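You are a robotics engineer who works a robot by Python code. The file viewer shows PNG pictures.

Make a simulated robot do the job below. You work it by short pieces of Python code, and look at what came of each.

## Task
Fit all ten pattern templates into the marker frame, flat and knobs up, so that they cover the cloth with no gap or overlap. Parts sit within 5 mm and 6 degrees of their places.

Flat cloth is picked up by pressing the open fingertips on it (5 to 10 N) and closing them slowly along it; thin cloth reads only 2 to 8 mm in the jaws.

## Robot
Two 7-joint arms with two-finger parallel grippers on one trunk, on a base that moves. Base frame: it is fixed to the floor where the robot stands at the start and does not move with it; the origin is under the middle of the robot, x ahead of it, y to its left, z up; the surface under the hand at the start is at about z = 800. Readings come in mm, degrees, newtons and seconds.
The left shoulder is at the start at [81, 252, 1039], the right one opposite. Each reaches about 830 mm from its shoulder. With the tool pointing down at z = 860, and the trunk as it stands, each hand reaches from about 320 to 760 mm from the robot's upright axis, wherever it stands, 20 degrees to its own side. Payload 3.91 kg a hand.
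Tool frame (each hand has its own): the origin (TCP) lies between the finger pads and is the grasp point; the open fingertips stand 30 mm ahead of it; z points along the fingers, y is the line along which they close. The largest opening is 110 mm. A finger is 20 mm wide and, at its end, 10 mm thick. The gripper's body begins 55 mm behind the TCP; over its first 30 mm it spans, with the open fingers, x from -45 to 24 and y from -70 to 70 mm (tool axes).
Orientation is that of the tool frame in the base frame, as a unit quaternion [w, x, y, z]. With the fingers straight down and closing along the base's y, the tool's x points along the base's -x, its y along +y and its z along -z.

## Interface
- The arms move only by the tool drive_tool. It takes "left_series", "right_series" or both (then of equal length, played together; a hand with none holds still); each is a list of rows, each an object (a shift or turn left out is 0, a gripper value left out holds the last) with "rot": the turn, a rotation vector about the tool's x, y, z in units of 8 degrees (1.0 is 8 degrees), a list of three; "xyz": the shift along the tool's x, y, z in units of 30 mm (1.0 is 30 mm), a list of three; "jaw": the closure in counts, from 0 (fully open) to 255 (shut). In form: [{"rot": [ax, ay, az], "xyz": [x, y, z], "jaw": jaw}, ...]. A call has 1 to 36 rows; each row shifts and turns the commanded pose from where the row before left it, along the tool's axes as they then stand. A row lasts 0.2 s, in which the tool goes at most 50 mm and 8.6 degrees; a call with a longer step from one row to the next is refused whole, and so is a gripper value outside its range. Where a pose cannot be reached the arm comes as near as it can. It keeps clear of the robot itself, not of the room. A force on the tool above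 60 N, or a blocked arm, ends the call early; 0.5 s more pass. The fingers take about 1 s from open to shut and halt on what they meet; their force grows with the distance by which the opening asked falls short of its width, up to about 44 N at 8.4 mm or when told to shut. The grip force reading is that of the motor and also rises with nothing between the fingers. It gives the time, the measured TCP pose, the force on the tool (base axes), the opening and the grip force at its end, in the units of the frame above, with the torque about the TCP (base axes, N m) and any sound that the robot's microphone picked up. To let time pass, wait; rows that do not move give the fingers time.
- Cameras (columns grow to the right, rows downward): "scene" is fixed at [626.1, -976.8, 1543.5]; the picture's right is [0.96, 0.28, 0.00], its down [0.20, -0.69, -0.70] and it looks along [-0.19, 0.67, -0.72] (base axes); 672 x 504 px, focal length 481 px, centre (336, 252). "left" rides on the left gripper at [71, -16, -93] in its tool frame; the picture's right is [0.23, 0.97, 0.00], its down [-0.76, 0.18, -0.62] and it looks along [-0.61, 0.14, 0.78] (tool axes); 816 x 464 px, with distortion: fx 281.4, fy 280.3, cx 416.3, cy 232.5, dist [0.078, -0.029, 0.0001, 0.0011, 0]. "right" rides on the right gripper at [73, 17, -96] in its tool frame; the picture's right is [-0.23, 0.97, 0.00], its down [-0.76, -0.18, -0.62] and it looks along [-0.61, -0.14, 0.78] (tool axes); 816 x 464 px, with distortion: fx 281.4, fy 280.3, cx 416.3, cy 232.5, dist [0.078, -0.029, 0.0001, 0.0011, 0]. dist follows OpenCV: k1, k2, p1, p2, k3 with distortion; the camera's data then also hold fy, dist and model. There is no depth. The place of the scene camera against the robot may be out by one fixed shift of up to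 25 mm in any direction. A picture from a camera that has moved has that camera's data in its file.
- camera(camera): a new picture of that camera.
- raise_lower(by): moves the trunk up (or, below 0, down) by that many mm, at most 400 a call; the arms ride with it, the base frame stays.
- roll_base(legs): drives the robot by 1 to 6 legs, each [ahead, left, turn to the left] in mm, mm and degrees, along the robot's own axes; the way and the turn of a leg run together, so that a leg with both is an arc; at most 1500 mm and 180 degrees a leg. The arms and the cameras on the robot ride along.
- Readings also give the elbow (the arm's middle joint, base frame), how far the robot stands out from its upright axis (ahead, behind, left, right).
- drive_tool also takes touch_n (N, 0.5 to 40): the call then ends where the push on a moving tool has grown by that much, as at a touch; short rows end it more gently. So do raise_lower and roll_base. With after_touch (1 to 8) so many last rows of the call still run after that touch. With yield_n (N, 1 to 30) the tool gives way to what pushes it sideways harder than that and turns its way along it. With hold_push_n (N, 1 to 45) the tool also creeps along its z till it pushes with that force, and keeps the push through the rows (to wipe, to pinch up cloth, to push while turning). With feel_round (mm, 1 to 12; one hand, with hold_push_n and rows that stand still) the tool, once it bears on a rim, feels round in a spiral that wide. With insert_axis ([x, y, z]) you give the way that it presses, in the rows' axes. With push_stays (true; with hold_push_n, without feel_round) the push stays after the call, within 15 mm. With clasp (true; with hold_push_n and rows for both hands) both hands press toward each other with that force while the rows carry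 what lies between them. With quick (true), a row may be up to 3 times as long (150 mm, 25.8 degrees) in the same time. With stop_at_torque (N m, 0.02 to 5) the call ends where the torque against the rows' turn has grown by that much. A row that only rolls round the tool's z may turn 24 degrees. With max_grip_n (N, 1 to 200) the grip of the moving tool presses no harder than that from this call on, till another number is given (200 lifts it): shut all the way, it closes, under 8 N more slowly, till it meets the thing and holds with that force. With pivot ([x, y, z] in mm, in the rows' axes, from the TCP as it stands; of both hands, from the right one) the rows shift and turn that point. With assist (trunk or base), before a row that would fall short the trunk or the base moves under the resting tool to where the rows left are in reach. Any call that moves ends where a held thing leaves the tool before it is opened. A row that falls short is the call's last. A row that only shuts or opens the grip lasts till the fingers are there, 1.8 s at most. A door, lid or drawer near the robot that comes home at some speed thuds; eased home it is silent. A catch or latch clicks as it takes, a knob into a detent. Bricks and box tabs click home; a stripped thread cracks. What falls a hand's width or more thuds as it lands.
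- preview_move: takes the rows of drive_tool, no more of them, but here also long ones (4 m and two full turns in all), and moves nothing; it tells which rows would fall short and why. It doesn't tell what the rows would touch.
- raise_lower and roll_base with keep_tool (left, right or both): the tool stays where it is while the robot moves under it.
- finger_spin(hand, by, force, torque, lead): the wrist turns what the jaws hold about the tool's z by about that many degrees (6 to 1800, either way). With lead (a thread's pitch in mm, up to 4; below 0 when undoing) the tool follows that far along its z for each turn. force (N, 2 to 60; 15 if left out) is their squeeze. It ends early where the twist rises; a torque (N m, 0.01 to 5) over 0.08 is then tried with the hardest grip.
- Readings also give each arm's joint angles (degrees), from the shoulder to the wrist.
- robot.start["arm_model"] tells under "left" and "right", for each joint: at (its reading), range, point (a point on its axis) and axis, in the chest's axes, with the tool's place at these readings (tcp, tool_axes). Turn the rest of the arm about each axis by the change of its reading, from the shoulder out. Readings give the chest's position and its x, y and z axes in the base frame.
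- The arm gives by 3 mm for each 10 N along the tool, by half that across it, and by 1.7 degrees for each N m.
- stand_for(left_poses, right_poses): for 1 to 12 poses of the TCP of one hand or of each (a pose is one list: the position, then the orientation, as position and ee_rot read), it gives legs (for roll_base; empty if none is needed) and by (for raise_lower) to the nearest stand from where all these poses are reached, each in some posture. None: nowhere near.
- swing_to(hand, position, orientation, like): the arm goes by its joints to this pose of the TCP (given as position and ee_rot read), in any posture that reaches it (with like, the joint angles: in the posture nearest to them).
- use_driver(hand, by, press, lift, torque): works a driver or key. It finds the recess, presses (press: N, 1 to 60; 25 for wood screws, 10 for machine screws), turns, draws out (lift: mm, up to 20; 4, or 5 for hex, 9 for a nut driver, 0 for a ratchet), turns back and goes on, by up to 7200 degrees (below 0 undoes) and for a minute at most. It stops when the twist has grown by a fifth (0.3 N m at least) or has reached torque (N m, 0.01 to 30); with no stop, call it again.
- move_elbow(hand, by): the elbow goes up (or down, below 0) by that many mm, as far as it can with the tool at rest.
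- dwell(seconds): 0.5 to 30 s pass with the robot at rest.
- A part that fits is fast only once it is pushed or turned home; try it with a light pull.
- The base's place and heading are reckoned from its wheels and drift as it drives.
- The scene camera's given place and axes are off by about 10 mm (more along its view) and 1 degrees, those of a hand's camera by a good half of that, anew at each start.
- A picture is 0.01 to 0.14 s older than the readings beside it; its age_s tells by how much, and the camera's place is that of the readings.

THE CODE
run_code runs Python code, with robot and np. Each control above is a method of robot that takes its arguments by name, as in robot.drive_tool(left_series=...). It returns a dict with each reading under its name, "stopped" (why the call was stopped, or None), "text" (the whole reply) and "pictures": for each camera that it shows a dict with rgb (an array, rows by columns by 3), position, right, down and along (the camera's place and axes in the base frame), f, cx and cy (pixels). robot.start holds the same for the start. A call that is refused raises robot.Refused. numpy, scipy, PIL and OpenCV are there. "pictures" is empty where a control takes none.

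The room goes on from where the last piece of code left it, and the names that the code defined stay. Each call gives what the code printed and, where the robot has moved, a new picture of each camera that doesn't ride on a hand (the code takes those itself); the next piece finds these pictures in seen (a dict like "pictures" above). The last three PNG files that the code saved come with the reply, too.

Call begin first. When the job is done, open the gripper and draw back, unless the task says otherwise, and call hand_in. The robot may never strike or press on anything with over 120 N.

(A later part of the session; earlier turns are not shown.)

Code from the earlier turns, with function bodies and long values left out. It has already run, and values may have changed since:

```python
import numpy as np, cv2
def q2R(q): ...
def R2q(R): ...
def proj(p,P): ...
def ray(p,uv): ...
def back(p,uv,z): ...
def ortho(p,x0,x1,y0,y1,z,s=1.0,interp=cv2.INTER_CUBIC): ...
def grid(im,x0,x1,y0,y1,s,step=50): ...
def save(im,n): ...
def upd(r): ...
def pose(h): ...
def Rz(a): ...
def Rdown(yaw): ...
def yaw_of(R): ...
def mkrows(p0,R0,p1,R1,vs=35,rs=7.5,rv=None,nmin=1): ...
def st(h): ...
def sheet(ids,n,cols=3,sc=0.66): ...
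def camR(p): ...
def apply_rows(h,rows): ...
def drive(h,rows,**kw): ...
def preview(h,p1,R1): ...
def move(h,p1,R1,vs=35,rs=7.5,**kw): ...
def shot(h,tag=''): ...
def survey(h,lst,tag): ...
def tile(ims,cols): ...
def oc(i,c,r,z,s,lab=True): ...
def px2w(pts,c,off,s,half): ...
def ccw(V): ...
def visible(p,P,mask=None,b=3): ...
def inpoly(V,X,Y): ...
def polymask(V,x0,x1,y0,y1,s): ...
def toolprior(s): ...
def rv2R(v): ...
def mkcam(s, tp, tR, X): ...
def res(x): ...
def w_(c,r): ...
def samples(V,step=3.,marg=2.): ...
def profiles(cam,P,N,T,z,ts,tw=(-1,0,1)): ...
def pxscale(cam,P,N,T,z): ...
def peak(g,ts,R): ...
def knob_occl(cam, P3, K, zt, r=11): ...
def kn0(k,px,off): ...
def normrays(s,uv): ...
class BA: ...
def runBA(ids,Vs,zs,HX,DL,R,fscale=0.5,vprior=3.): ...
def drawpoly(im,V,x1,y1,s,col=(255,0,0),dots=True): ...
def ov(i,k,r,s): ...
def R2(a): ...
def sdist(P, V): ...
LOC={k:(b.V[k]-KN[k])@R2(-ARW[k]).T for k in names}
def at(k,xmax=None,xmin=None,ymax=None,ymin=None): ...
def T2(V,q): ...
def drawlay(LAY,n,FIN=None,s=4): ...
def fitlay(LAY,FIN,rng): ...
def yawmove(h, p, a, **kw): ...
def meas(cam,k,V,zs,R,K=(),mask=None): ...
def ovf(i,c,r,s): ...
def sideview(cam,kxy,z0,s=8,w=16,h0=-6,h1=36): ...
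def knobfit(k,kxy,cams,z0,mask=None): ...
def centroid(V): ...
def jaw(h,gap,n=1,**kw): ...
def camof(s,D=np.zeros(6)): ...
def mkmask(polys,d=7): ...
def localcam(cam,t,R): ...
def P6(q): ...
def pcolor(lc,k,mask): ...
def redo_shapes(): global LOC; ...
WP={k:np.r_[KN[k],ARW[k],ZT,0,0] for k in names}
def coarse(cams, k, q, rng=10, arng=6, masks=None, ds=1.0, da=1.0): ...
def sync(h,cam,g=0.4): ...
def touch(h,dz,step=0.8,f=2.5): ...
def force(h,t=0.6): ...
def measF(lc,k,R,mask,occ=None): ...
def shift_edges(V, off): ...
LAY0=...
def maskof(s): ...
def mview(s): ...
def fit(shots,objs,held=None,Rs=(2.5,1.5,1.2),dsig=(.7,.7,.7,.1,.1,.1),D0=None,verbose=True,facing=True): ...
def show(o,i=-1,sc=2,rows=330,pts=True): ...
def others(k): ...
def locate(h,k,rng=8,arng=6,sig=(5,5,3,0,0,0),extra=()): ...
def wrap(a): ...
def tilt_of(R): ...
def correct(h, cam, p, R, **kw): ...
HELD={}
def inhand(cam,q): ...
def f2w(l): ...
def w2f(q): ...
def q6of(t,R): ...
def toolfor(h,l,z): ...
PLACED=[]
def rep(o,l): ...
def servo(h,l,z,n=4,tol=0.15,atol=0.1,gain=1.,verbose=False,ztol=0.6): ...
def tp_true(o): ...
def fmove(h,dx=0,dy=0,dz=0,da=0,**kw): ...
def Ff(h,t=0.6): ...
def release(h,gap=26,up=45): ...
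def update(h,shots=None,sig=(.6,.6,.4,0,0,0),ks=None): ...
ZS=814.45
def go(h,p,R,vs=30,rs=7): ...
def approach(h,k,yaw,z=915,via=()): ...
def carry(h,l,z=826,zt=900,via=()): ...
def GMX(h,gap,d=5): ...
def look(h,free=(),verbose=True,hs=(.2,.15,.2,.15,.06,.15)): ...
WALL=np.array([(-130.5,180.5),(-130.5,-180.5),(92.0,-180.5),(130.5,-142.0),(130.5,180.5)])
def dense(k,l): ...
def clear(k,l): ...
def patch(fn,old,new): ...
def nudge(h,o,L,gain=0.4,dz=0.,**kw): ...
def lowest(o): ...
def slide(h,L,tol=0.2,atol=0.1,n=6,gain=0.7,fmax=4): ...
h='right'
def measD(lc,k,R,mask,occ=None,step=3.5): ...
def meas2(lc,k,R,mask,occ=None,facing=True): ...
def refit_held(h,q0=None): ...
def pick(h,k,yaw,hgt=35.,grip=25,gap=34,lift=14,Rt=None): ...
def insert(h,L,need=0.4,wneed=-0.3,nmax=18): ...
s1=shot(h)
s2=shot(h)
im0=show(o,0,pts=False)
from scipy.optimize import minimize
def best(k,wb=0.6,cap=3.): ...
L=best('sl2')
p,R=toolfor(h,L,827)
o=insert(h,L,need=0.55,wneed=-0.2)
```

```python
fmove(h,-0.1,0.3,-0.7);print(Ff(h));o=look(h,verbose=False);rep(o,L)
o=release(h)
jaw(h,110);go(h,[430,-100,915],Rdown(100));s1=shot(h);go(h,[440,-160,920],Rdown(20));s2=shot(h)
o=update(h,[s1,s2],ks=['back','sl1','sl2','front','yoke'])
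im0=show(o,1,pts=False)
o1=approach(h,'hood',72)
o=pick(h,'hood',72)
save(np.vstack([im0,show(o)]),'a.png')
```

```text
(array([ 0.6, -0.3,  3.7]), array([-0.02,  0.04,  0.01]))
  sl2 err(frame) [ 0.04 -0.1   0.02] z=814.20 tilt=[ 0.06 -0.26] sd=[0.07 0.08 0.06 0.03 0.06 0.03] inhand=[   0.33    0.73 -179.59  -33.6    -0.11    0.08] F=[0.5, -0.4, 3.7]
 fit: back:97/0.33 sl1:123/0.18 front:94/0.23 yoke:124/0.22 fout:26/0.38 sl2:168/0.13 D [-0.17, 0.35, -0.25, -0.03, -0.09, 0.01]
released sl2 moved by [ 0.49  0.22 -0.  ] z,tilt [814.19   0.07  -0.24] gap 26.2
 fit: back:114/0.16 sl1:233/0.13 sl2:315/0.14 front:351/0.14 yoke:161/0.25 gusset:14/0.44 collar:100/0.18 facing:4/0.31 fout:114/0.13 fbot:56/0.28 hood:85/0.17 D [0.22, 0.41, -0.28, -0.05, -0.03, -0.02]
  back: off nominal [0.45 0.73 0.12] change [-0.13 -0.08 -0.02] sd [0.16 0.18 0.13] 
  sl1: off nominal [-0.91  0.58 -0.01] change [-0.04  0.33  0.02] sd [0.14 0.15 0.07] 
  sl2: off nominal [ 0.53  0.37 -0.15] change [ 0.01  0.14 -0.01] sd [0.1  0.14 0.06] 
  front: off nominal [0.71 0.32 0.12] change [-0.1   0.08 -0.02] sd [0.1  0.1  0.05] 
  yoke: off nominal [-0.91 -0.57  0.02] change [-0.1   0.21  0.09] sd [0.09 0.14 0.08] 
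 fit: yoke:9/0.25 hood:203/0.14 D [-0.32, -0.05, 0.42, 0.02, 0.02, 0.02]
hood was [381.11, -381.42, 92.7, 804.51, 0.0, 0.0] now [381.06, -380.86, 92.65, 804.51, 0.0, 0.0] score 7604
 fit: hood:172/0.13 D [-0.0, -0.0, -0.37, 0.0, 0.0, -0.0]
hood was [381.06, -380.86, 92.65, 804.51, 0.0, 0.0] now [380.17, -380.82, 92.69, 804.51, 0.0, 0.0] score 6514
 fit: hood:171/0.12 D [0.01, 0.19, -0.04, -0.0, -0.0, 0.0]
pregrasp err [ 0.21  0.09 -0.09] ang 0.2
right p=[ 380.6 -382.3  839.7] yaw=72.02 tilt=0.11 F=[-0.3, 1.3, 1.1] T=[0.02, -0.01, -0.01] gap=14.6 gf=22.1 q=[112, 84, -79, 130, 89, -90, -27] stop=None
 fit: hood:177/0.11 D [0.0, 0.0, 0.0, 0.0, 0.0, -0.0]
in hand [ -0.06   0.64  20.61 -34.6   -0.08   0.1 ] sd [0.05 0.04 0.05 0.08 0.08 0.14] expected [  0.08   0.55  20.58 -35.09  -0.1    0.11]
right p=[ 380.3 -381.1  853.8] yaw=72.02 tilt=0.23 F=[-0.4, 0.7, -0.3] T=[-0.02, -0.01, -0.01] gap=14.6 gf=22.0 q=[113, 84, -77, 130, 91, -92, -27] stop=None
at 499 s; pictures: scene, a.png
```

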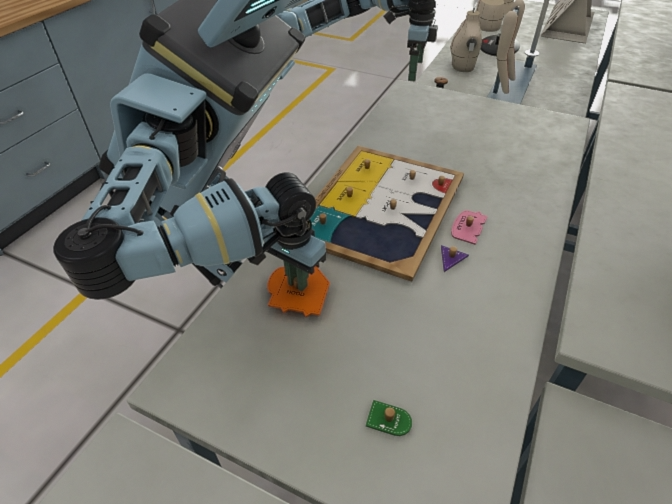

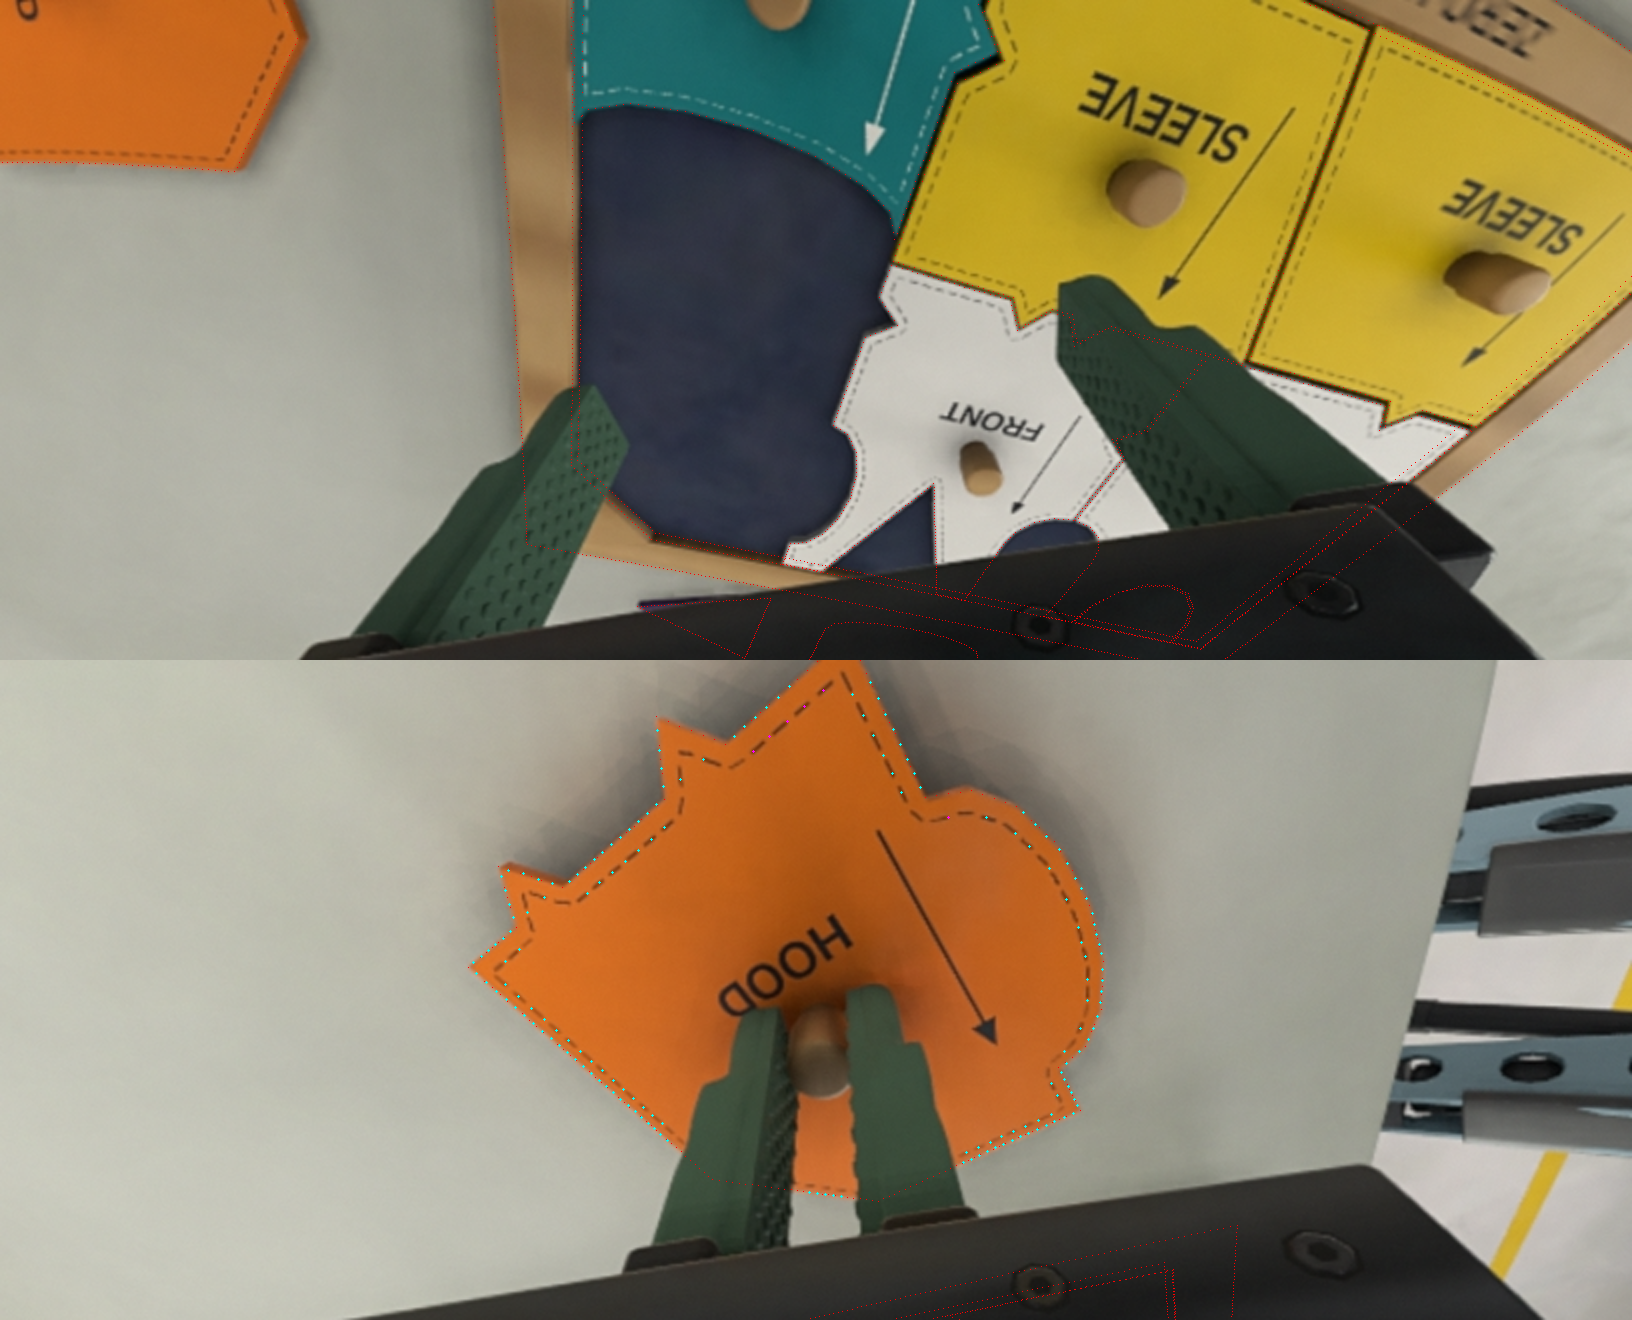

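```python
L=best('hood')
carry(h,L)
o=look(h);rep(o,L)
p,R=toolfor(h,L,827);correct(h,o.cams[0],p,R,vs=8)
o=insert(h,L,need=0.5,wneed=-0.25);print(Ff(h),st(h));save(show(o),'a.png')
```

```text
best [ 0.47 -0.12 -0.29] {'wall': 0.29, 'front': 0.64}
 fit: back:5/0.31 front:102/0.11 yoke:3/0.55 gusset:43/0.08 collar:128/0.19 fout:43/0.06 fbot:28/0.20 hood:175/0.21 D [0.21, -0.42, 0.18, -0.01, 0.01, -0.11]
  hood err(frame) [0.84 1.1  0.38] z=865.93 tilt=[-0.14 -0.4 ] sd=[0.16 0.15 0.16 0.06 0.05 0.03] inhand=[ -0.03   0.63  20.64 -34.57  -0.06   0.03] F=[0.0, -0.6, -0.7]
 fit: front:161/0.16 yoke:4/0.36 gusset:14/0.18 collar:67/0.13 fout:66/0.10 fbot:24/0.28 hood:177/0.17 D [-0.05, -0.79, -0.05, 0.0, 0.03, -0.01]
  hood err(frame) [-0.43 -0.17 -0.09] z=827.03 tilt=[0.28 0.22] sd=[0.15 0.11 0.12 0.05 0.05 0.04] inhand=[ -0.15   0.59  20.61 -34.47  -0.06   0.02] F=[0.4, -0.1, -0.7]
     clear {'wall': 0.31, 'front': 0.37} low 822.24
  hood err(frame) [-0.72 -0.66 -0.08] z=823.15 tilt=[0.29 0.23] sd=[0.15 0.11 0.11 0.05 0.05 0.04] inhand=[ -0.18   0.62  20.63 -34.43  -0.06   0.02] F=[-0.5, -0.9, -1.0]
     clear {'wall': -0.19, 'front': 0.34} low 818.36
  hood err(frame) [-0.76 -0.75 -0.03] z=820.00 tilt=[-0.2  0.1] sd=[0.15 0.1  0.11 0.05 0.05 0.04] inhand=[ -0.2    0.66  20.64 -34.4   -0.06   0.02] F=[-0.7, 0.8, -0.7]
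     clear {'wall': -0.25, 'front': 0.32} low 815.35
  hood err(frame) [ 0.07 -0.53 -0.04] z=820.24 tilt=[-0.19  0.11] sd=[0.15 0.1  0.11 0.05 0.05 0.04] inhand=[ -0.21   0.68  20.66 -34.37  -0.06   0.04] F=[-0.4, 0.2, -0.9]
     clear {'wall': -0.15, 'front': 0.96} low 815.58
  hood err(frame) [-0.66 -0.19  0.01] z=817.19 tilt=[-0.15  0.05] sd=[0.15 0.1  0.1  0.05 0.05 0.04] inhand=[ -0.2    0.73  20.66 -34.39  -0.05   0.04] F=[-0.1, 1.2, -0.8]
     clear {'wall': 0.32, 'front': 0.13} low 812.61
  hood err(frame) [-0.28 -0.07  0.12] z=816.55 tilt=[-0.06  0.2 ] sd=[0.15 0.1  0.1  0.05 0.05 0.04] inhand=[ -0.17   0.71  20.68 -34.32  -0.04   0.01] F=[-2.1, 2.3, -0.4]
     clear {'wall': 0.49, 'front': 0.37} F [-2.5  1.9 -0.4]
  hood err(frame) [-0.46 -0.14 -0.03] z=814.92 tilt=[-0.16  0.05] sd=[0.15 0.1  0.1  0.05 0.05 0.04] inhand=[ -0.16   0.7   20.66 -34.26  -0.03  -0.05] F=[-0.4, 1.5, -0.9]
     clear {'wall': 0.36, 'front': 0.31} F [-0.6  1.4 -0.9]
  hood err(frame) [-0.1   0.14  0.08] z=814.87 tilt=[-0.09  0.11] sd=[0.15 0.1  0.1  0.05 0.05 0.04] inhand=[ -0.17   0.71  20.68 -34.25  -0.02  -0.08] F=[-2.2, 2.2, -0.5]
     clear {'wall': 0.5, 'front': 0.45} F [-2.5  1.8 -0.5]
  hood err(frame) [-0.08  0.05  0.15] z=814.70 tilt=[ 0.   -0.02] sd=[0.15 0.1  0.1  0.05 0.05 0.04] inhand=[ -0.18   0.7   20.73 -34.25  -0.01  -0.08] F=[-1.3, 1.6, 2.6]
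     clear {'wall': 0.47, 'front': 0.47} F [-1.5  1.4  2.6]
code3:23: RuntimeWarning: invalid value encountered in arccos
  tilt=np.degrees(np.arccos(-R[2,2]))
(array([-1.1,  2.5,  1.8]), array([0.07, 0.04, 0.05])) right p=[ 529.1 -198.9  849.8] yaw=-30.85 tilt=nan F=[-0.7, 2.7, 1.8] T=[0.08, 0.03, 0.05] gap=14.6 gf=21.7 q=[116, 41, -79, 102, 86, -97, 91] stop=None
at 514 s; pictures: scene, a.png
```

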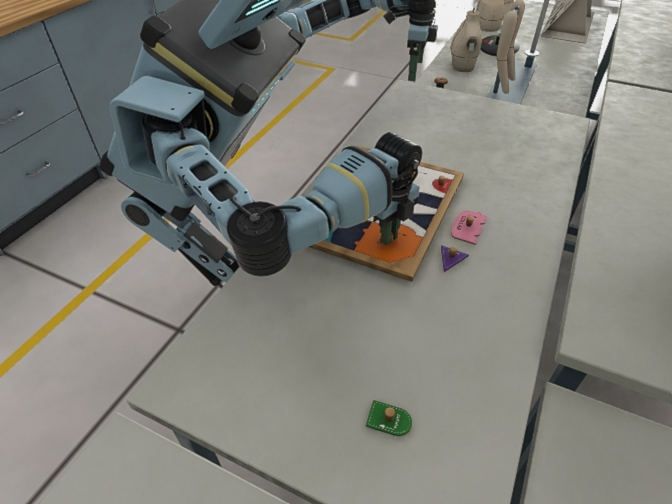

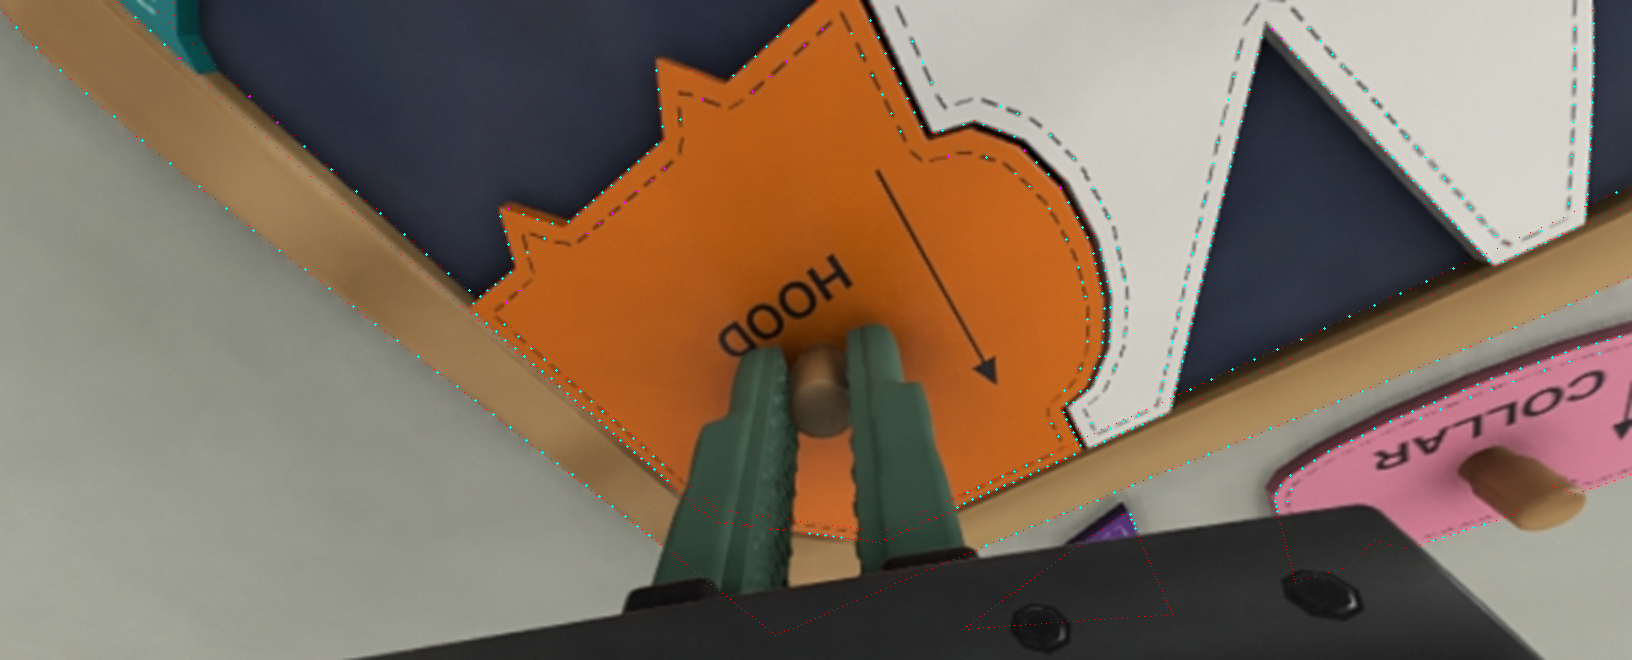

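```python
fmove(h,0,0,0.4)
o=release(h)
jaw(h,110);ss=[]
for (x,y,z,a) in [(470,-195,915,-10),(450,-190,915,80),(460,-180,915,170)]:
    go(h,[x,y,z],Rdown(a));ss.append(shot(h,'upd'))
o=update(h,ss,ks=['sl2','front','yoke','hood'])
save(np.vstack([show(o,0,pts=False),show(o,2,pts=False)]),'a.png')
L=best('collar')
for z in (900,870,839): print(z,preview(h,np.r_[WP['collar'][:2],z],Rdown(170)))
```

```text
fit: front:185/0.17 yoke:4/0.60 gusset:4/0.41 collar:45/0.10 fout:57/0.12 fbot:23/0.25 hood:173/0.17 D [0.12, -0.56, -0.43, 0.07, 0.04, 0.03]
released hood moved by [0.05 0.03 0.03] z,tilt [814.73  -0.01  -0.08] gap 26.2
 fit: hood:458/0.20 back:275/0.11 sl2:245/0.11 front:524/0.13 yoke:208/0.21 facing:22/0.23 fout:226/0.14 fbot:22/0.29 gusset:53/0.09 collar:10/0.22 fin:11/0.32 sl1:72/0.15 D [0.25, -0.07, -0.05, -0.08, -0.02, 0.04]
  sl2: off nominal [0.57 0.16 0.  ] change [ 0.04 -0.21  0.15] sd [0.09 0.11 0.09] 
  front: off nominal [0.87 0.32 0.11] change [ 0.16 -0.01 -0.01] sd [0.07 0.06 0.04] 
  yoke: off nominal [-0.79 -0.88  0.05] change [ 0.11 -0.31  0.03] sd [0.1  0.11 0.09] 
  hood: off nominal [ 0.53 -0.27 -0.1 ] change [ 0.15 -0.21  0.02] sd [0.1  0.06 0.06] 
best [ 0.33 -0.27 -0.09] {'wall': 0.38, 'front': 0.84, 'yoke': 0.64, 'sl2': 1.53, 'hood': 0.77}
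900 every row is in reach
870 every row is in reach
839 every row is in reach
at 525 s; pictures: scene, a.png
```

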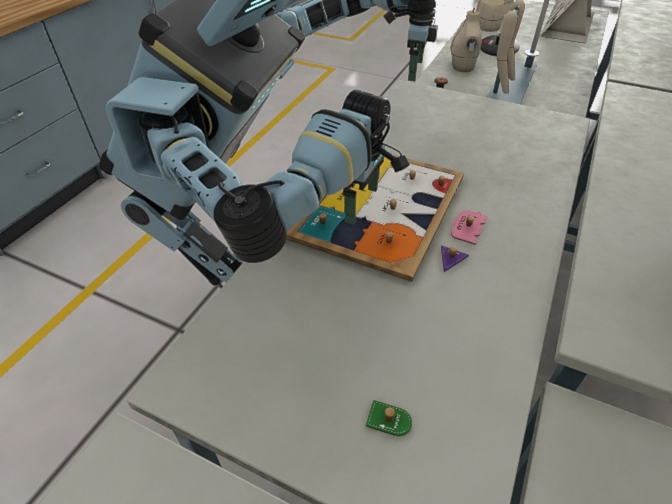

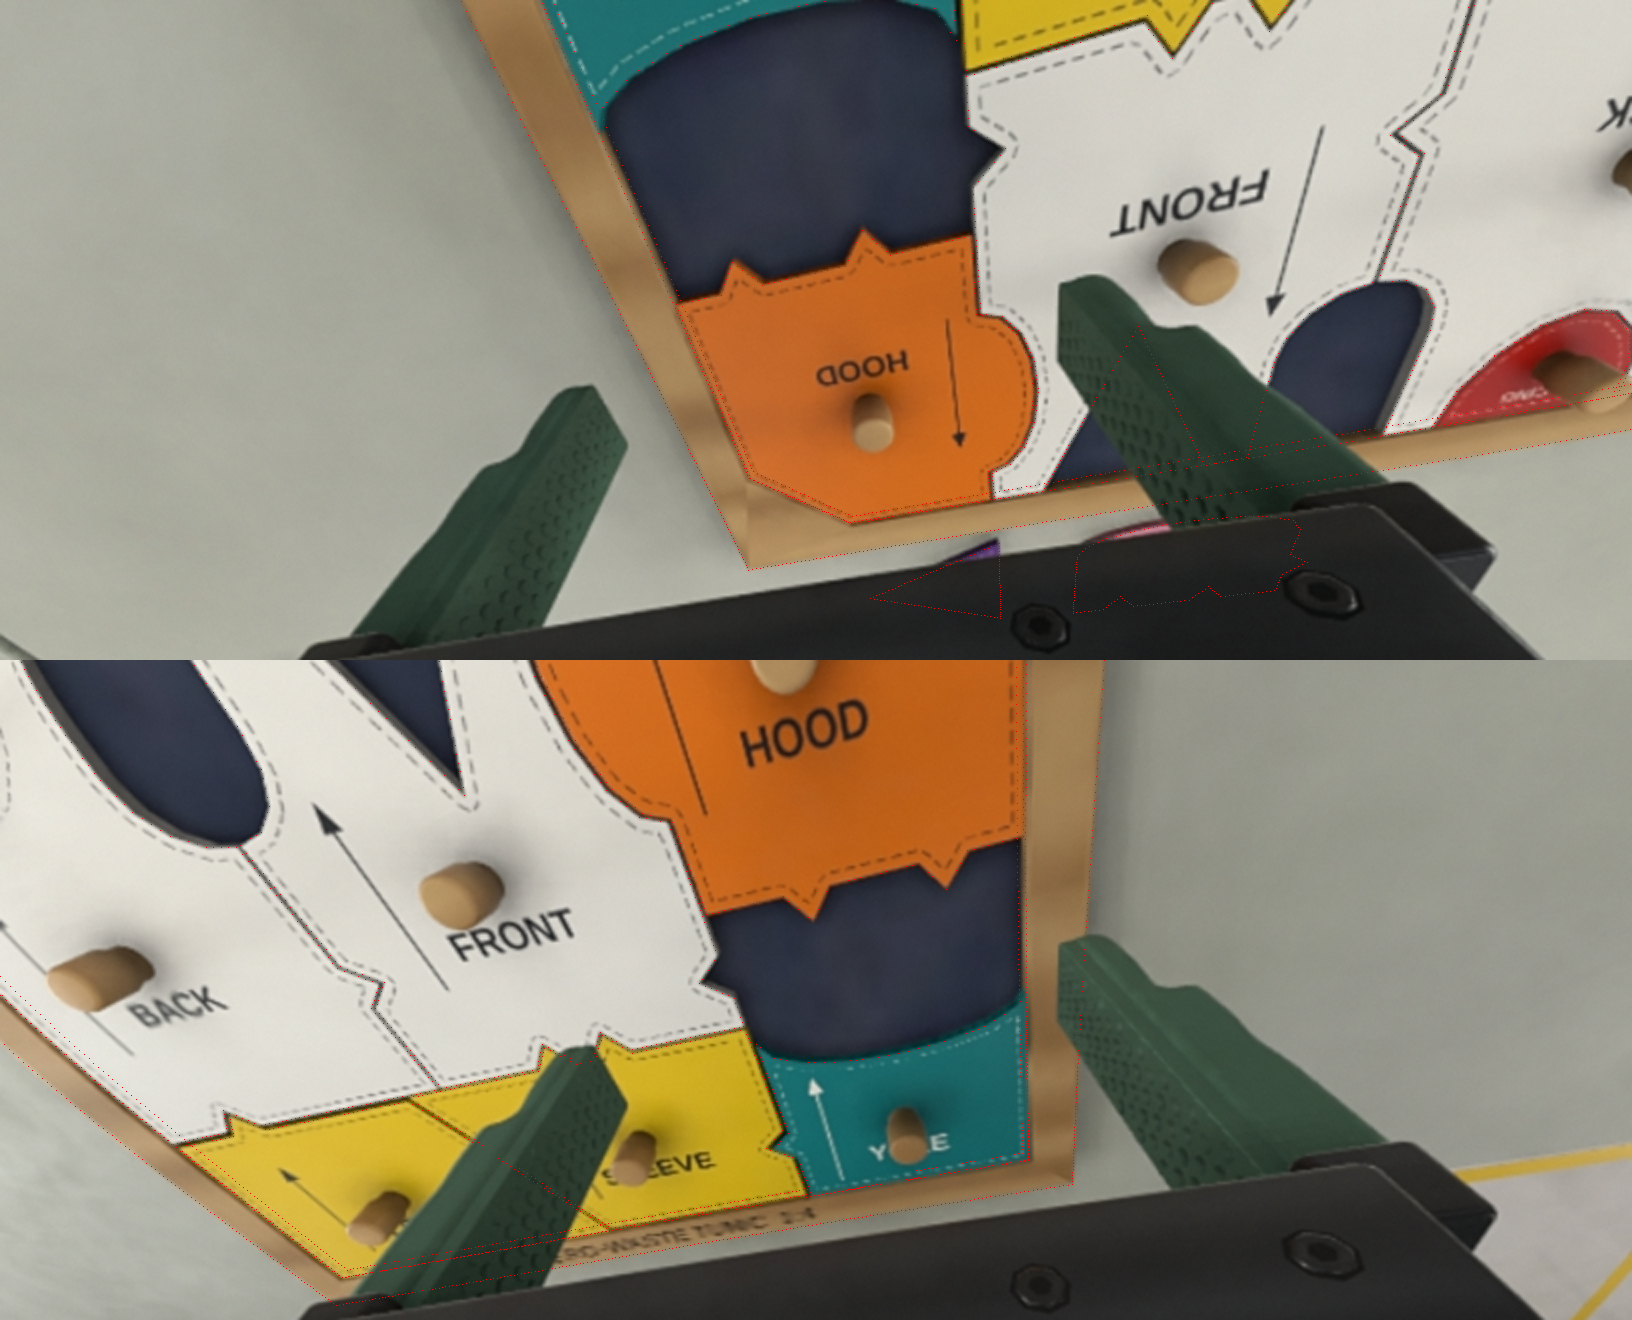

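```python
o1=approach(h,'collar',169,z=900)
o=pick(h,'collar',169);im1=show(o)
carry(h,L,zt=895)
o=look(h);rep(o,L)
p,R=toolfor(h,L,827);correct(h,o.cams[0],p,R,vs=8)
o=insert(h,L,need=0.33,wneed=-0.25);print(Ff(h),st(h));save(np.vstack([im1,show(o)]),'a.png')
```

```text
fit: hood:29/0.18 back:45/0.16 front:86/0.17 gusset:80/0.13 facing:8/0.68 fout:10/0.08 collar:133/0.17 D [0.23, -0.0, -0.37, 0.03, -0.05, 0.03]
collar was [693.46, -85.2, -11.0, 804.51, 0.0, 0.0] now [693.55, -85.27, -10.97, 804.51, 0.0, 0.0] score 5417
 fit: hood:72/0.19 back:20/0.18 front:45/0.15 gusset:89/0.11 collar:98/0.20 D [-0.17, 0.4, 0.28, 0.0, -0.03, -0.03]
collar was [693.55, -85.27, -10.97, 804.51, 0.0, 0.0] now [693.35, -85.17, -11.04, 804.51, 0.0, 0.0] score 4304
 fit: hood:10/0.85 gusset:88/0.11 collar:117/0.16 D [-1.05, -0.07, -0.27, 0.07, -0.01, 0.0]
pregrasp err [ 0.63 -0.13 -0.73] ang 0.37
right p=[694.9 -85.5 841.3] yaw=169.10 tilt=0.36 F=[-0.5, 0.0, -0.6] T=[0.03, -0.02, 0.0] gap=14.3 gf=24.1 q=[121, -2, -82, 29, 81, -91, -139] stop=None
 fit: hood:40/0.31 front:5/0.27 gusset:88/0.10 collar:124/0.17 D [-0.01, 0.66, -0.61, 0.02, -0.04, -0.01]
in hand [ -0.46   0.79 179.83 -35.38  -0.1   -0.25] sd [0.08 0.06 0.1  0.13 0.11 0.19] expected [ -0.44   0.55 179.84 -35.73  -0.1   -0.33]
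right p=[694.4 -86.2 854. ] yaw=169.10 tilt=0.36 F=[0.0, 0.1, 0.6] T=[0.0, 0.02, -0.01] gap=14.3 gf=23.1 q=[122, -2, -81, 28, 81, -92, -140] stop=None
 fit: hood:101/0.29 back:125/0.14 sl1:111/0.16 sl2:123/0.10 front:171/0.14 yoke:27/0.33 fout:49/0.22 collar:104/0.15 D [0.63, -0.73, -0.31, 0.06, -0.14, 0.08]
  collar err(frame) [ 0.33 -0.14 -0.05] z=859.46 tilt=[-0.08 -0.42] sd=[0.12 0.09 0.12 0.04 0.04 0.03] inhand=[ -0.47   0.83 179.82 -35.35  -0.09  -0.28] F=[0.5, 0.7, -0.8]
 fit: hood:83/0.34 back:72/0.17 sl1:51/0.14 sl2:118/0.08 front:164/0.14 yoke:17/0.24 fout:29/0.08 collar:124/0.18 D [0.14, 0.64, 0.1, 0.02, -0.1, 0.13]
  collar err(frame) [ 0.33  1.56 -0.05] z=827.18 tilt=[0.31 0.27] sd=[0.11 0.08 0.11 0.04 0.05 0.03] inhand=[ -0.51   0.82 179.8  -35.35  -0.09  -0.32] F=[-1.0, 0.2, 0.6]
     clear {'wall': 1.92, 'front': -0.29, 'yoke': -0.45, 'sl2': -0.04, 'hood': -0.26} low 822.37
  collar err(frame) [-0.24  0.06 -0.06] z=823.64 tilt=[0.28 0.32] sd=[0.1  0.08 0.1  0.03 0.05 0.03] inhand=[ -0.52   0.84 179.78 -35.32  -0.08  -0.33] F=[0.3, 0.0, 0.0]
     clear {'wall': 0.42, 'front': 0.65, 'yoke': 0.47, 'sl2': 1.46, 'hood': 0.93} low 818.84
  collar err(frame) [-0.39  0.33 -0.07] z=820.49 tilt=[-0.21  0.23] sd=[0.1  0.08 0.1  0.03 0.05 0.03] inhand=[ -0.52   0.83 179.79 -35.3   -0.08  -0.36] F=[-0.2, 0.8, 0.0]
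     clear {'wall': 0.68, 'front': 0.38, 'yoke': 0.17, 'sl2': 1.19, 'hood': 1.14} low 815.77
  collar err(frame) [-0.35  0.39 -0.07] z=820.26 tilt=[-0.21  0.23] sd=[0.1  0.08 0.1  0.03 0.05 0.03] inhand=[ -0.52   0.84 179.79 -35.31  -0.08  -0.36] F=[-0.4, 0.5, -0.5]
     clear {'wall': 0.74, 'front': 0.37, 'yoke': 0.14, 'sl2': 1.13, 'hood': 1.07} low 815.54
  collar err(frame) [-0.39  0.37 -0.06] z=820.16 tilt=[-0.17  0.09] sd=[0.1  0.08 0.1  0.03 0.05 0.03] inhand=[ -0.52   0.84 179.82 -35.29  -0.08  -0.36] F=[0.2, -0.2, 0.2]
     clear {'wall': 0.72, 'front': 0.35, 'yoke': 0.13, 'sl2': 1.15, 'hood': 1.11} low 815.56
  collar err(frame) [ 0.14 -0.2  -0.06] z=820.03 tilt=[-0.07 -0.26] sd=[0.1  0.07 0.1  0.03 0.05 0.03] inhand=[ -0.52   0.81 179.79 -35.34  -0.07  -0.36] F=[0.4, 0.7, -1.4]
     clear {'wall': 0.15, 'front': 1.12, 'yoke': 0.9, 'sl2': 1.72, 'hood': 0.48} low 815.46
  collar err(frame) [ 0.04  0.34 -0.14] z=816.22 tilt=[-0.1  -0.26] sd=[0.1  0.07 0.1  0.03 0.06 0.03] inhand=[ -0.54   0.85 179.78 -35.35  -0.07  -0.32] F=[0.0, 0.4, -0.9]
     clear {'wall': 0.65, 'front': 0.75, 'yoke': 0.41, 'sl2': 1.16, 'hood': 0.87} low 811.64
  collar err(frame) [ 0.26  0.01 -0.12] z=815.57 tilt=[-0.09 -0.28] sd=[0.1  0.07 0.1  0.03 0.06 0.03] inhand=[ -0.54   0.82 179.78 -35.31  -0.06  -0.32] F=[0.6, 0.4, -1.0]
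     clear {'wall': 0.33, 'front': 1.12, 'yoke': 0.81, 'sl2': 1.5, 'hood': 0.53} F [ 0.5  0.5 -1. ]
  collar err(frame) [ 0.27  0.06 -0.1 ] z=814.51 tilt=[-0.08 -0.27] sd=[0.1  0.07 0.09 0.03 0.06 0.03] inhand=[ -0.53   0.78 179.78 -35.26  -0.06  -0.32] F=[-0.1, 0.1, 0.3]
     clear {'wall': 0.39, 'front': 1.09, 'yoke': 0.77, 'sl2': 1.45, 'hood': 0.58} F [-0.1  0.1  0.3]
(array([-0.4,  0.1, -0.9]), array([ 0.01, -0.02,  0.01])) right p=[ 438.8 -190.1  849.9] yaw=170.24 tilt=0.58 F=[-0.4, 0.2, -0.9] T=[0.01, -0.02, 0.01] gap=14.3 gf=23.2 q=[117, 47, -82, 122, 88, -96, -96] stop=None
at 549 s; pictures: scene, a.png
```

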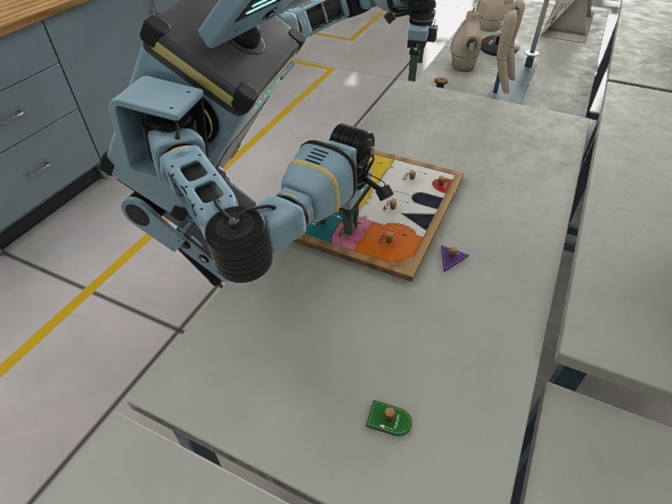

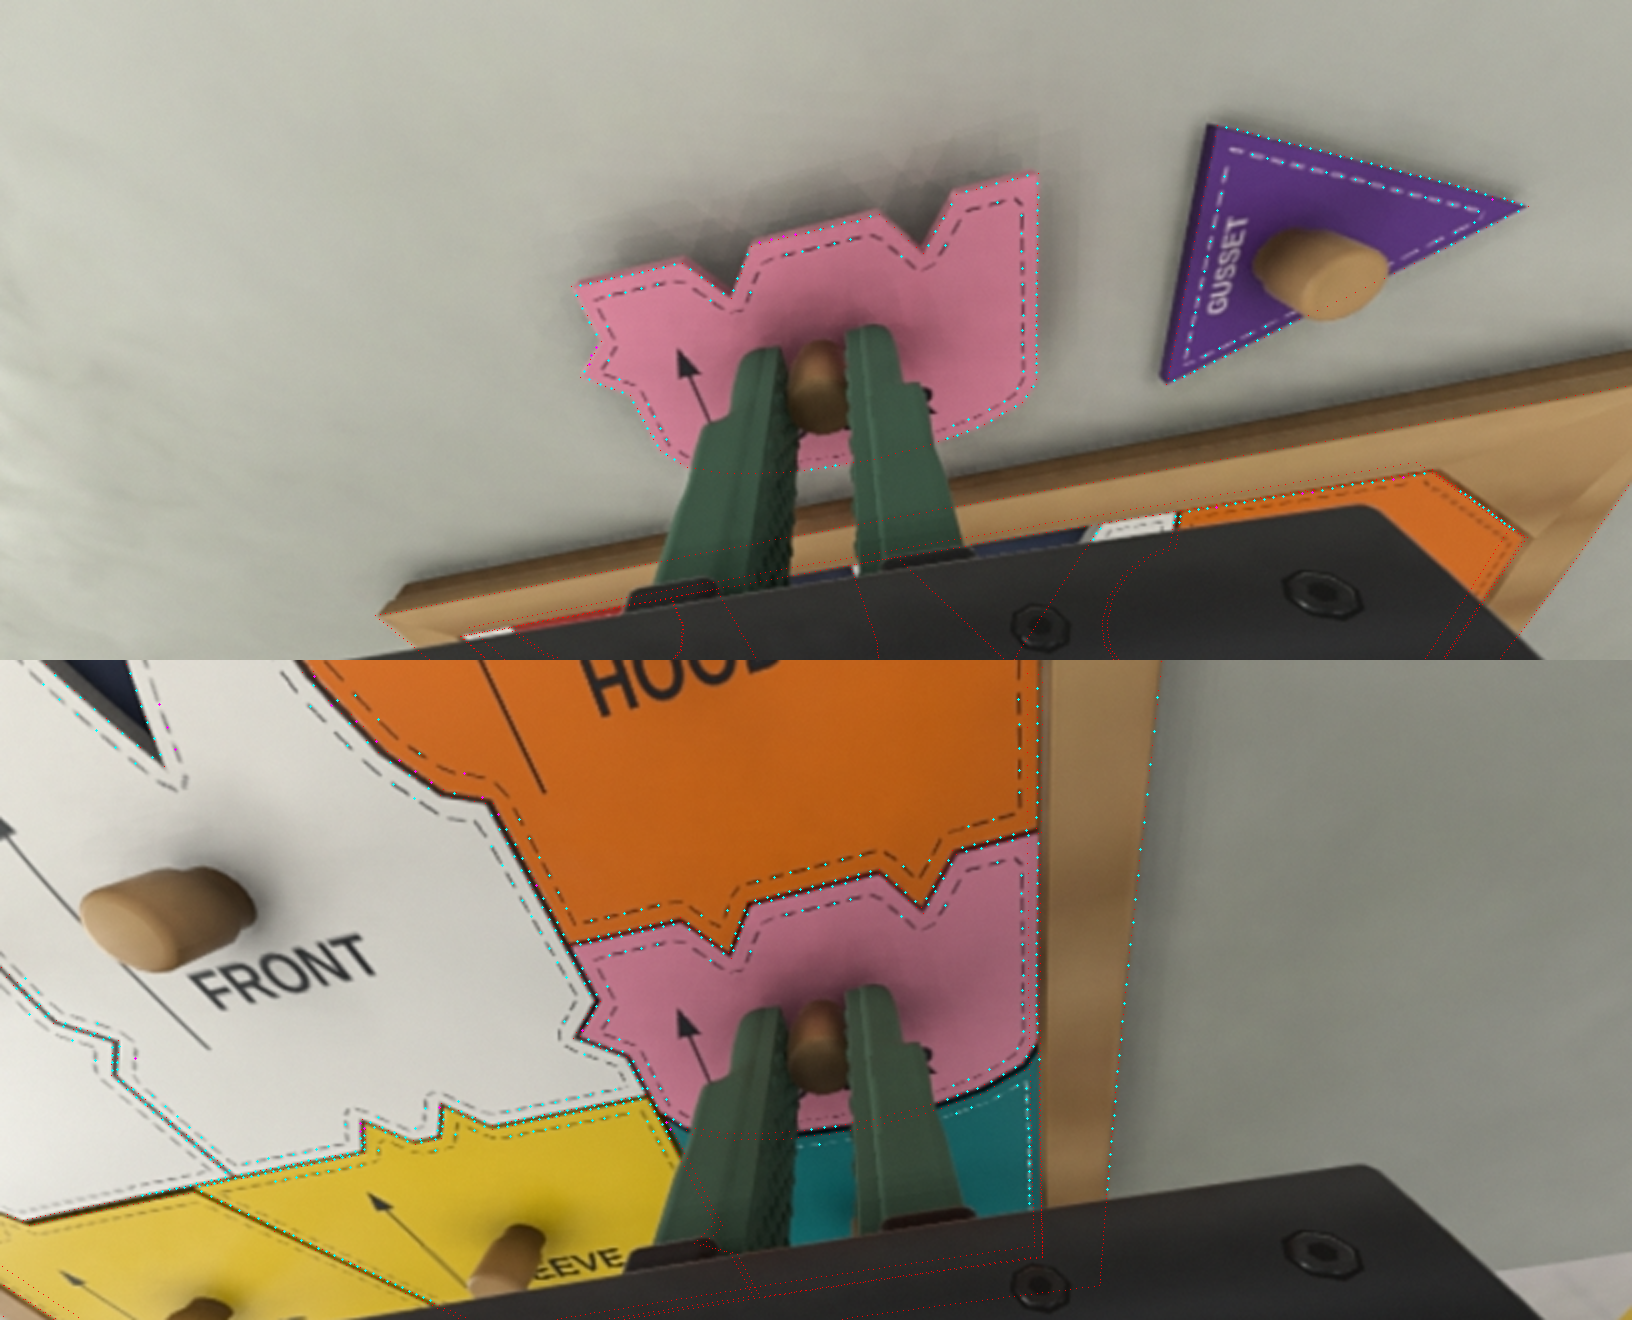

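```python
fmove(h,-0.2,0,-0.6);print(Ff(h));o=look(h,verbose=False);rep(o,L)
o=release(h)
jaw(h,110);ss=[]
for (x,y,z,a) in [(560,-80,915,160),(570,-70,915,80),(570,-70,915,-10)]:
    go(h,[x,y,z],Rdown(a));ss.append(shot(h,'upd'))
o=update(h,ss,ks=['back','front','hood','collar','facing'])
L=best('gusset')
o1=approach(h,'gusset',78,z=900)
o=pick(h,'gusset',78);im1=show(o)
carry(h,L,zt=895)
o=look(h);rep(o,L)
p,R=toolfor(h,L,827);correct(h,o.cams[0],p,R,vs=8)
o=insert(h,L,need=0.35,wneed=-0.25);print(Ff(h),st(h));save(np.vstack([im1,show(o)]),'a.png')
```

```text
(array([ 0.6, -0.3, -0.5]), array([-0.01,  0.01,  0.  ]))
  collar err(frame) [ 0.29  0.05 -0.11] z=814.54 tilt=[-0.09 -0.3 ] sd=[0.1  0.07 0.09 0.03 0.06 0.03] inhand=[ -0.54   0.77 179.77 -35.22  -0.06  -0.32] F=[0.5, -0.4, -0.5]
 fit: hood:104/0.23 back:42/0.17 sl2:113/0.11 front:178/0.16 yoke:20/0.25 fout:26/0.10 collar:120/0.12 D [0.61, 0.01, -0.57, 0.0, -0.02, 0.06]
released collar moved by [ 0.05  0.03 -0.  ] z,tilt [814.41  -0.    -0.01] gap 25.8
 fit: hood:275/0.16 back:410/0.14 sl1:159/0.16 sl2:222/0.12 front:642/0.13 yoke:32/0.26 collar:128/0.13 facing:81/0.11 fin:19/0.91 fout:252/0.10 gusset:18/0.05 fbot:41/0.12 D [0.95, -0.55, -0.63, 0.05, 0.06, 0.01]
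  back: off nominal [0.49 0.61 0.07] change [ 0.04 -0.12 -0.05] sd [0.08 0.08 0.06] 
  front: off nominal [0.79 0.23 0.09] change [-0.08 -0.08 -0.02] sd [0.06 0.06 0.03] 
  hood: off nominal [ 0.69 -0.24 -0.09] change [0.16 0.03 0.01] sd [0.11 0.07 0.07] 
  collar: off nominal [ 0.69 -0.2  -0.19] change [ 0.01 -0.02  0.01] sd [0.12 0.09 0.12] 
  facing: off nominal [ 0.37  0.47 -0.01] change [-0.19  0.13  0.06] sd [0.09 0.13 0.22] 
best [0.59 0.34 0.05] {'wall': 0.17, 'front': 0.84}
 fit: hood:114/0.16 back:17/0.22 sl2:51/0.19 front:140/0.13 collar:30/0.17 fin:9/0.13 gusset:90/0.07 D [0.77, 0.04, -0.44, 0.01, 0.02, -0.12]
gusset was [667.96, -195.52, 78.0, 804.51, 0.0, 0.0] now [668.19, -195.55, 78.03, 804.51, 0.0, 0.0] score 4161
 fit: hood:103/0.21 front:146/0.13 fin:12/0.17 gusset:65/0.10 D [0.51, 0.03, -0.47, 0.02, 0.01, -0.03]
gusset was [668.19, -195.55, 78.03, 804.51, 0.0, 0.0] now [668.14, -195.78, 78.01, 804.51, 0.0, 0.0] score 2984
 fit: hood:89/0.20 front:102/0.14 fin:5/0.36 gusset:41/0.08 D [-0.07, 0.33, 0.68, 0.03, 0.04, -0.01]
pregrasp err [ 0.05  0.91 -0.65] ang 0.28
right p=[ 668.1 -197.6  839.7] yaw=78.23 tilt=0.16 F=[-0.1, 0.3, 0.4] T=[0.0, 0.0, 0.0] gap=14.4 gf=22.9 q=[119, 22, -82, 58, 83, -93, -43] stop=None
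 fit: hood:95/0.18 front:119/0.14 fin:9/0.26 gusset:38/0.09 D [1.23, -0.4, -1.07, -0.01, -0.06, 0.04]
in hand [  1.17   0.46  -0.51 -35.46  -0.09   0.02] sd [0.18 0.15 0.26 0.49 0.12 0.25] expected [  0.88   0.55  -0.35 -35.65  -0.1    0.04]
right p=[ 668.2 -195.9  854. ] yaw=78.23 tilt=0.16 F=[0.2, 0.8, -0.2] T=[-0.01, 0.02, -0.01] gap=14.4 gf=22.9 q=[120, 22, -81, 58, 83, -94, -43] stop=None
 fit: hood:167/0.12 back:129/0.18 front:160/0.11 facing:49/0.17 fout:91/0.08 fbot:11/0.04 gusset:37/0.13 D [0.37, -0.28, -1.05, 0.0, 0.03, 0.12]
  gusset err(frame) [ 0.67 -0.85 -0.31] z=860.07 tilt=[-0.03  0.15] sd=[0.13 0.09 0.07 0.03 0.06 0.02] inhand=[  1.25   0.49  -0.55 -35.45  -0.09   0.01] F=[-1.1, 0.9, 0.0]
 fit: hood:166/0.15 back:97/0.15 front:160/0.11 facing:48/0.23 fout:70/0.08 fbot:9/0.06 gusset:38/0.08 D [0.44, -0.45, 0.27, 0.06, 0.07, 0.06]
  gusset err(frame) [-1.19  0.06  0.35] z=826.74 tilt=[-0.03  0.22] sd=[0.1  0.08 0.06 0.03 0.06 0.03] inhand=[  1.21   0.46  -0.51 -35.44  -0.09   0.  ] F=[0.4, -0.3, 0.5]
     clear {'wall': 1.16, 'front': 0.16} low 822.23
  gusset err(frame) [-0.36  0.    0.33] z=823.82 tilt=[-0.04  0.12] sd=[0.1  0.08 0.06 0.03 0.06 0.03] inhand=[  1.14   0.41  -0.54 -35.43  -0.09  -0.01] F=[-0.4, 0.9, -0.3]
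     clear {'wall': 0.35, 'front': 0.46} low 819.34
  gusset err(frame) [-0.05  0.41 -0.06] z=820.04 tilt=[ 0.04 -0.16] sd=[0.09 0.08 0.06 0.03 0.06 0.03] inhand=[  1.2    0.44  -0.58 -35.42  -0.09  -0.01] F=[-0.2, -0.1, -0.1]
     clear {'wall': 0.23, 'front': 0.4} low 815.5
  gusset err(frame) [-0.52 -0.63 -0.05] z=817.15 tilt=[-0.   -0.16] sd=[0.09 0.08 0.06 0.03 0.06 0.03] inhand=[  1.06   0.37  -0.51 -35.41  -0.09  -0.02] F=[-1.7, 1.3, 0.8]
     clear {'wall': 0.71, 'front': 0.04} low 812.61
  gusset err(frame) [-0.51 -0.43 -0.08] z=815.34 tilt=[ 0.03 -0.03] sd=[0.09 0.08 0.06 0.03 0.06 0.03] inhand=[  1.     0.36  -0.52 -35.41  -0.09  -0.02] F=[-2.7, -0.5, 0.0]
     clear {'wall': 0.68, 'front': 0.2} F [-2.6 -0.9  0. ]
  gusset err(frame) [-0.46  0.85 -0.1 ] z=814.79 tilt=[ 0.02 -0.09] sd=[0.09 0.07 0.06 0.03 0.06 0.03] inhand=[  1.06   0.4   -0.55 -35.4   -0.09  -0.02] F=[-2.2, -0.4, 0.8]
     clear {'wall': 0.62, 'front': -0.2} F [-2.1 -0.8  0.8]
  gusset err(frame) [-0.4   0.48 -0.11] z=814.80 tilt=[ 0.07 -0.16] sd=[0.09 0.07 0.06 0.03 0.06 0.03] inhand=[  1.14   0.45  -0.58 -35.4   -0.09  -0.03] F=[-1.7, 1.7, 2.1]
     clear {'wall': 0.56, 'front': 0.15} F [-2.   1.4  2.1]
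(array([-1.3,  1.4,  2.2]), array([-0.01,  0.04, -0.05])) right p=[ 586.2 -107.1  849.1] yaw=-9.18 tilt=0.26 F=[-1.0, 1.6, 2.2] T=[0.0, 0.04, -0.05] gap=14.4 gf=23.7 q=[118, 22, -81, 81, 84, -96, 67] stop=None
at 585 s; pictures: scene, a.png
```

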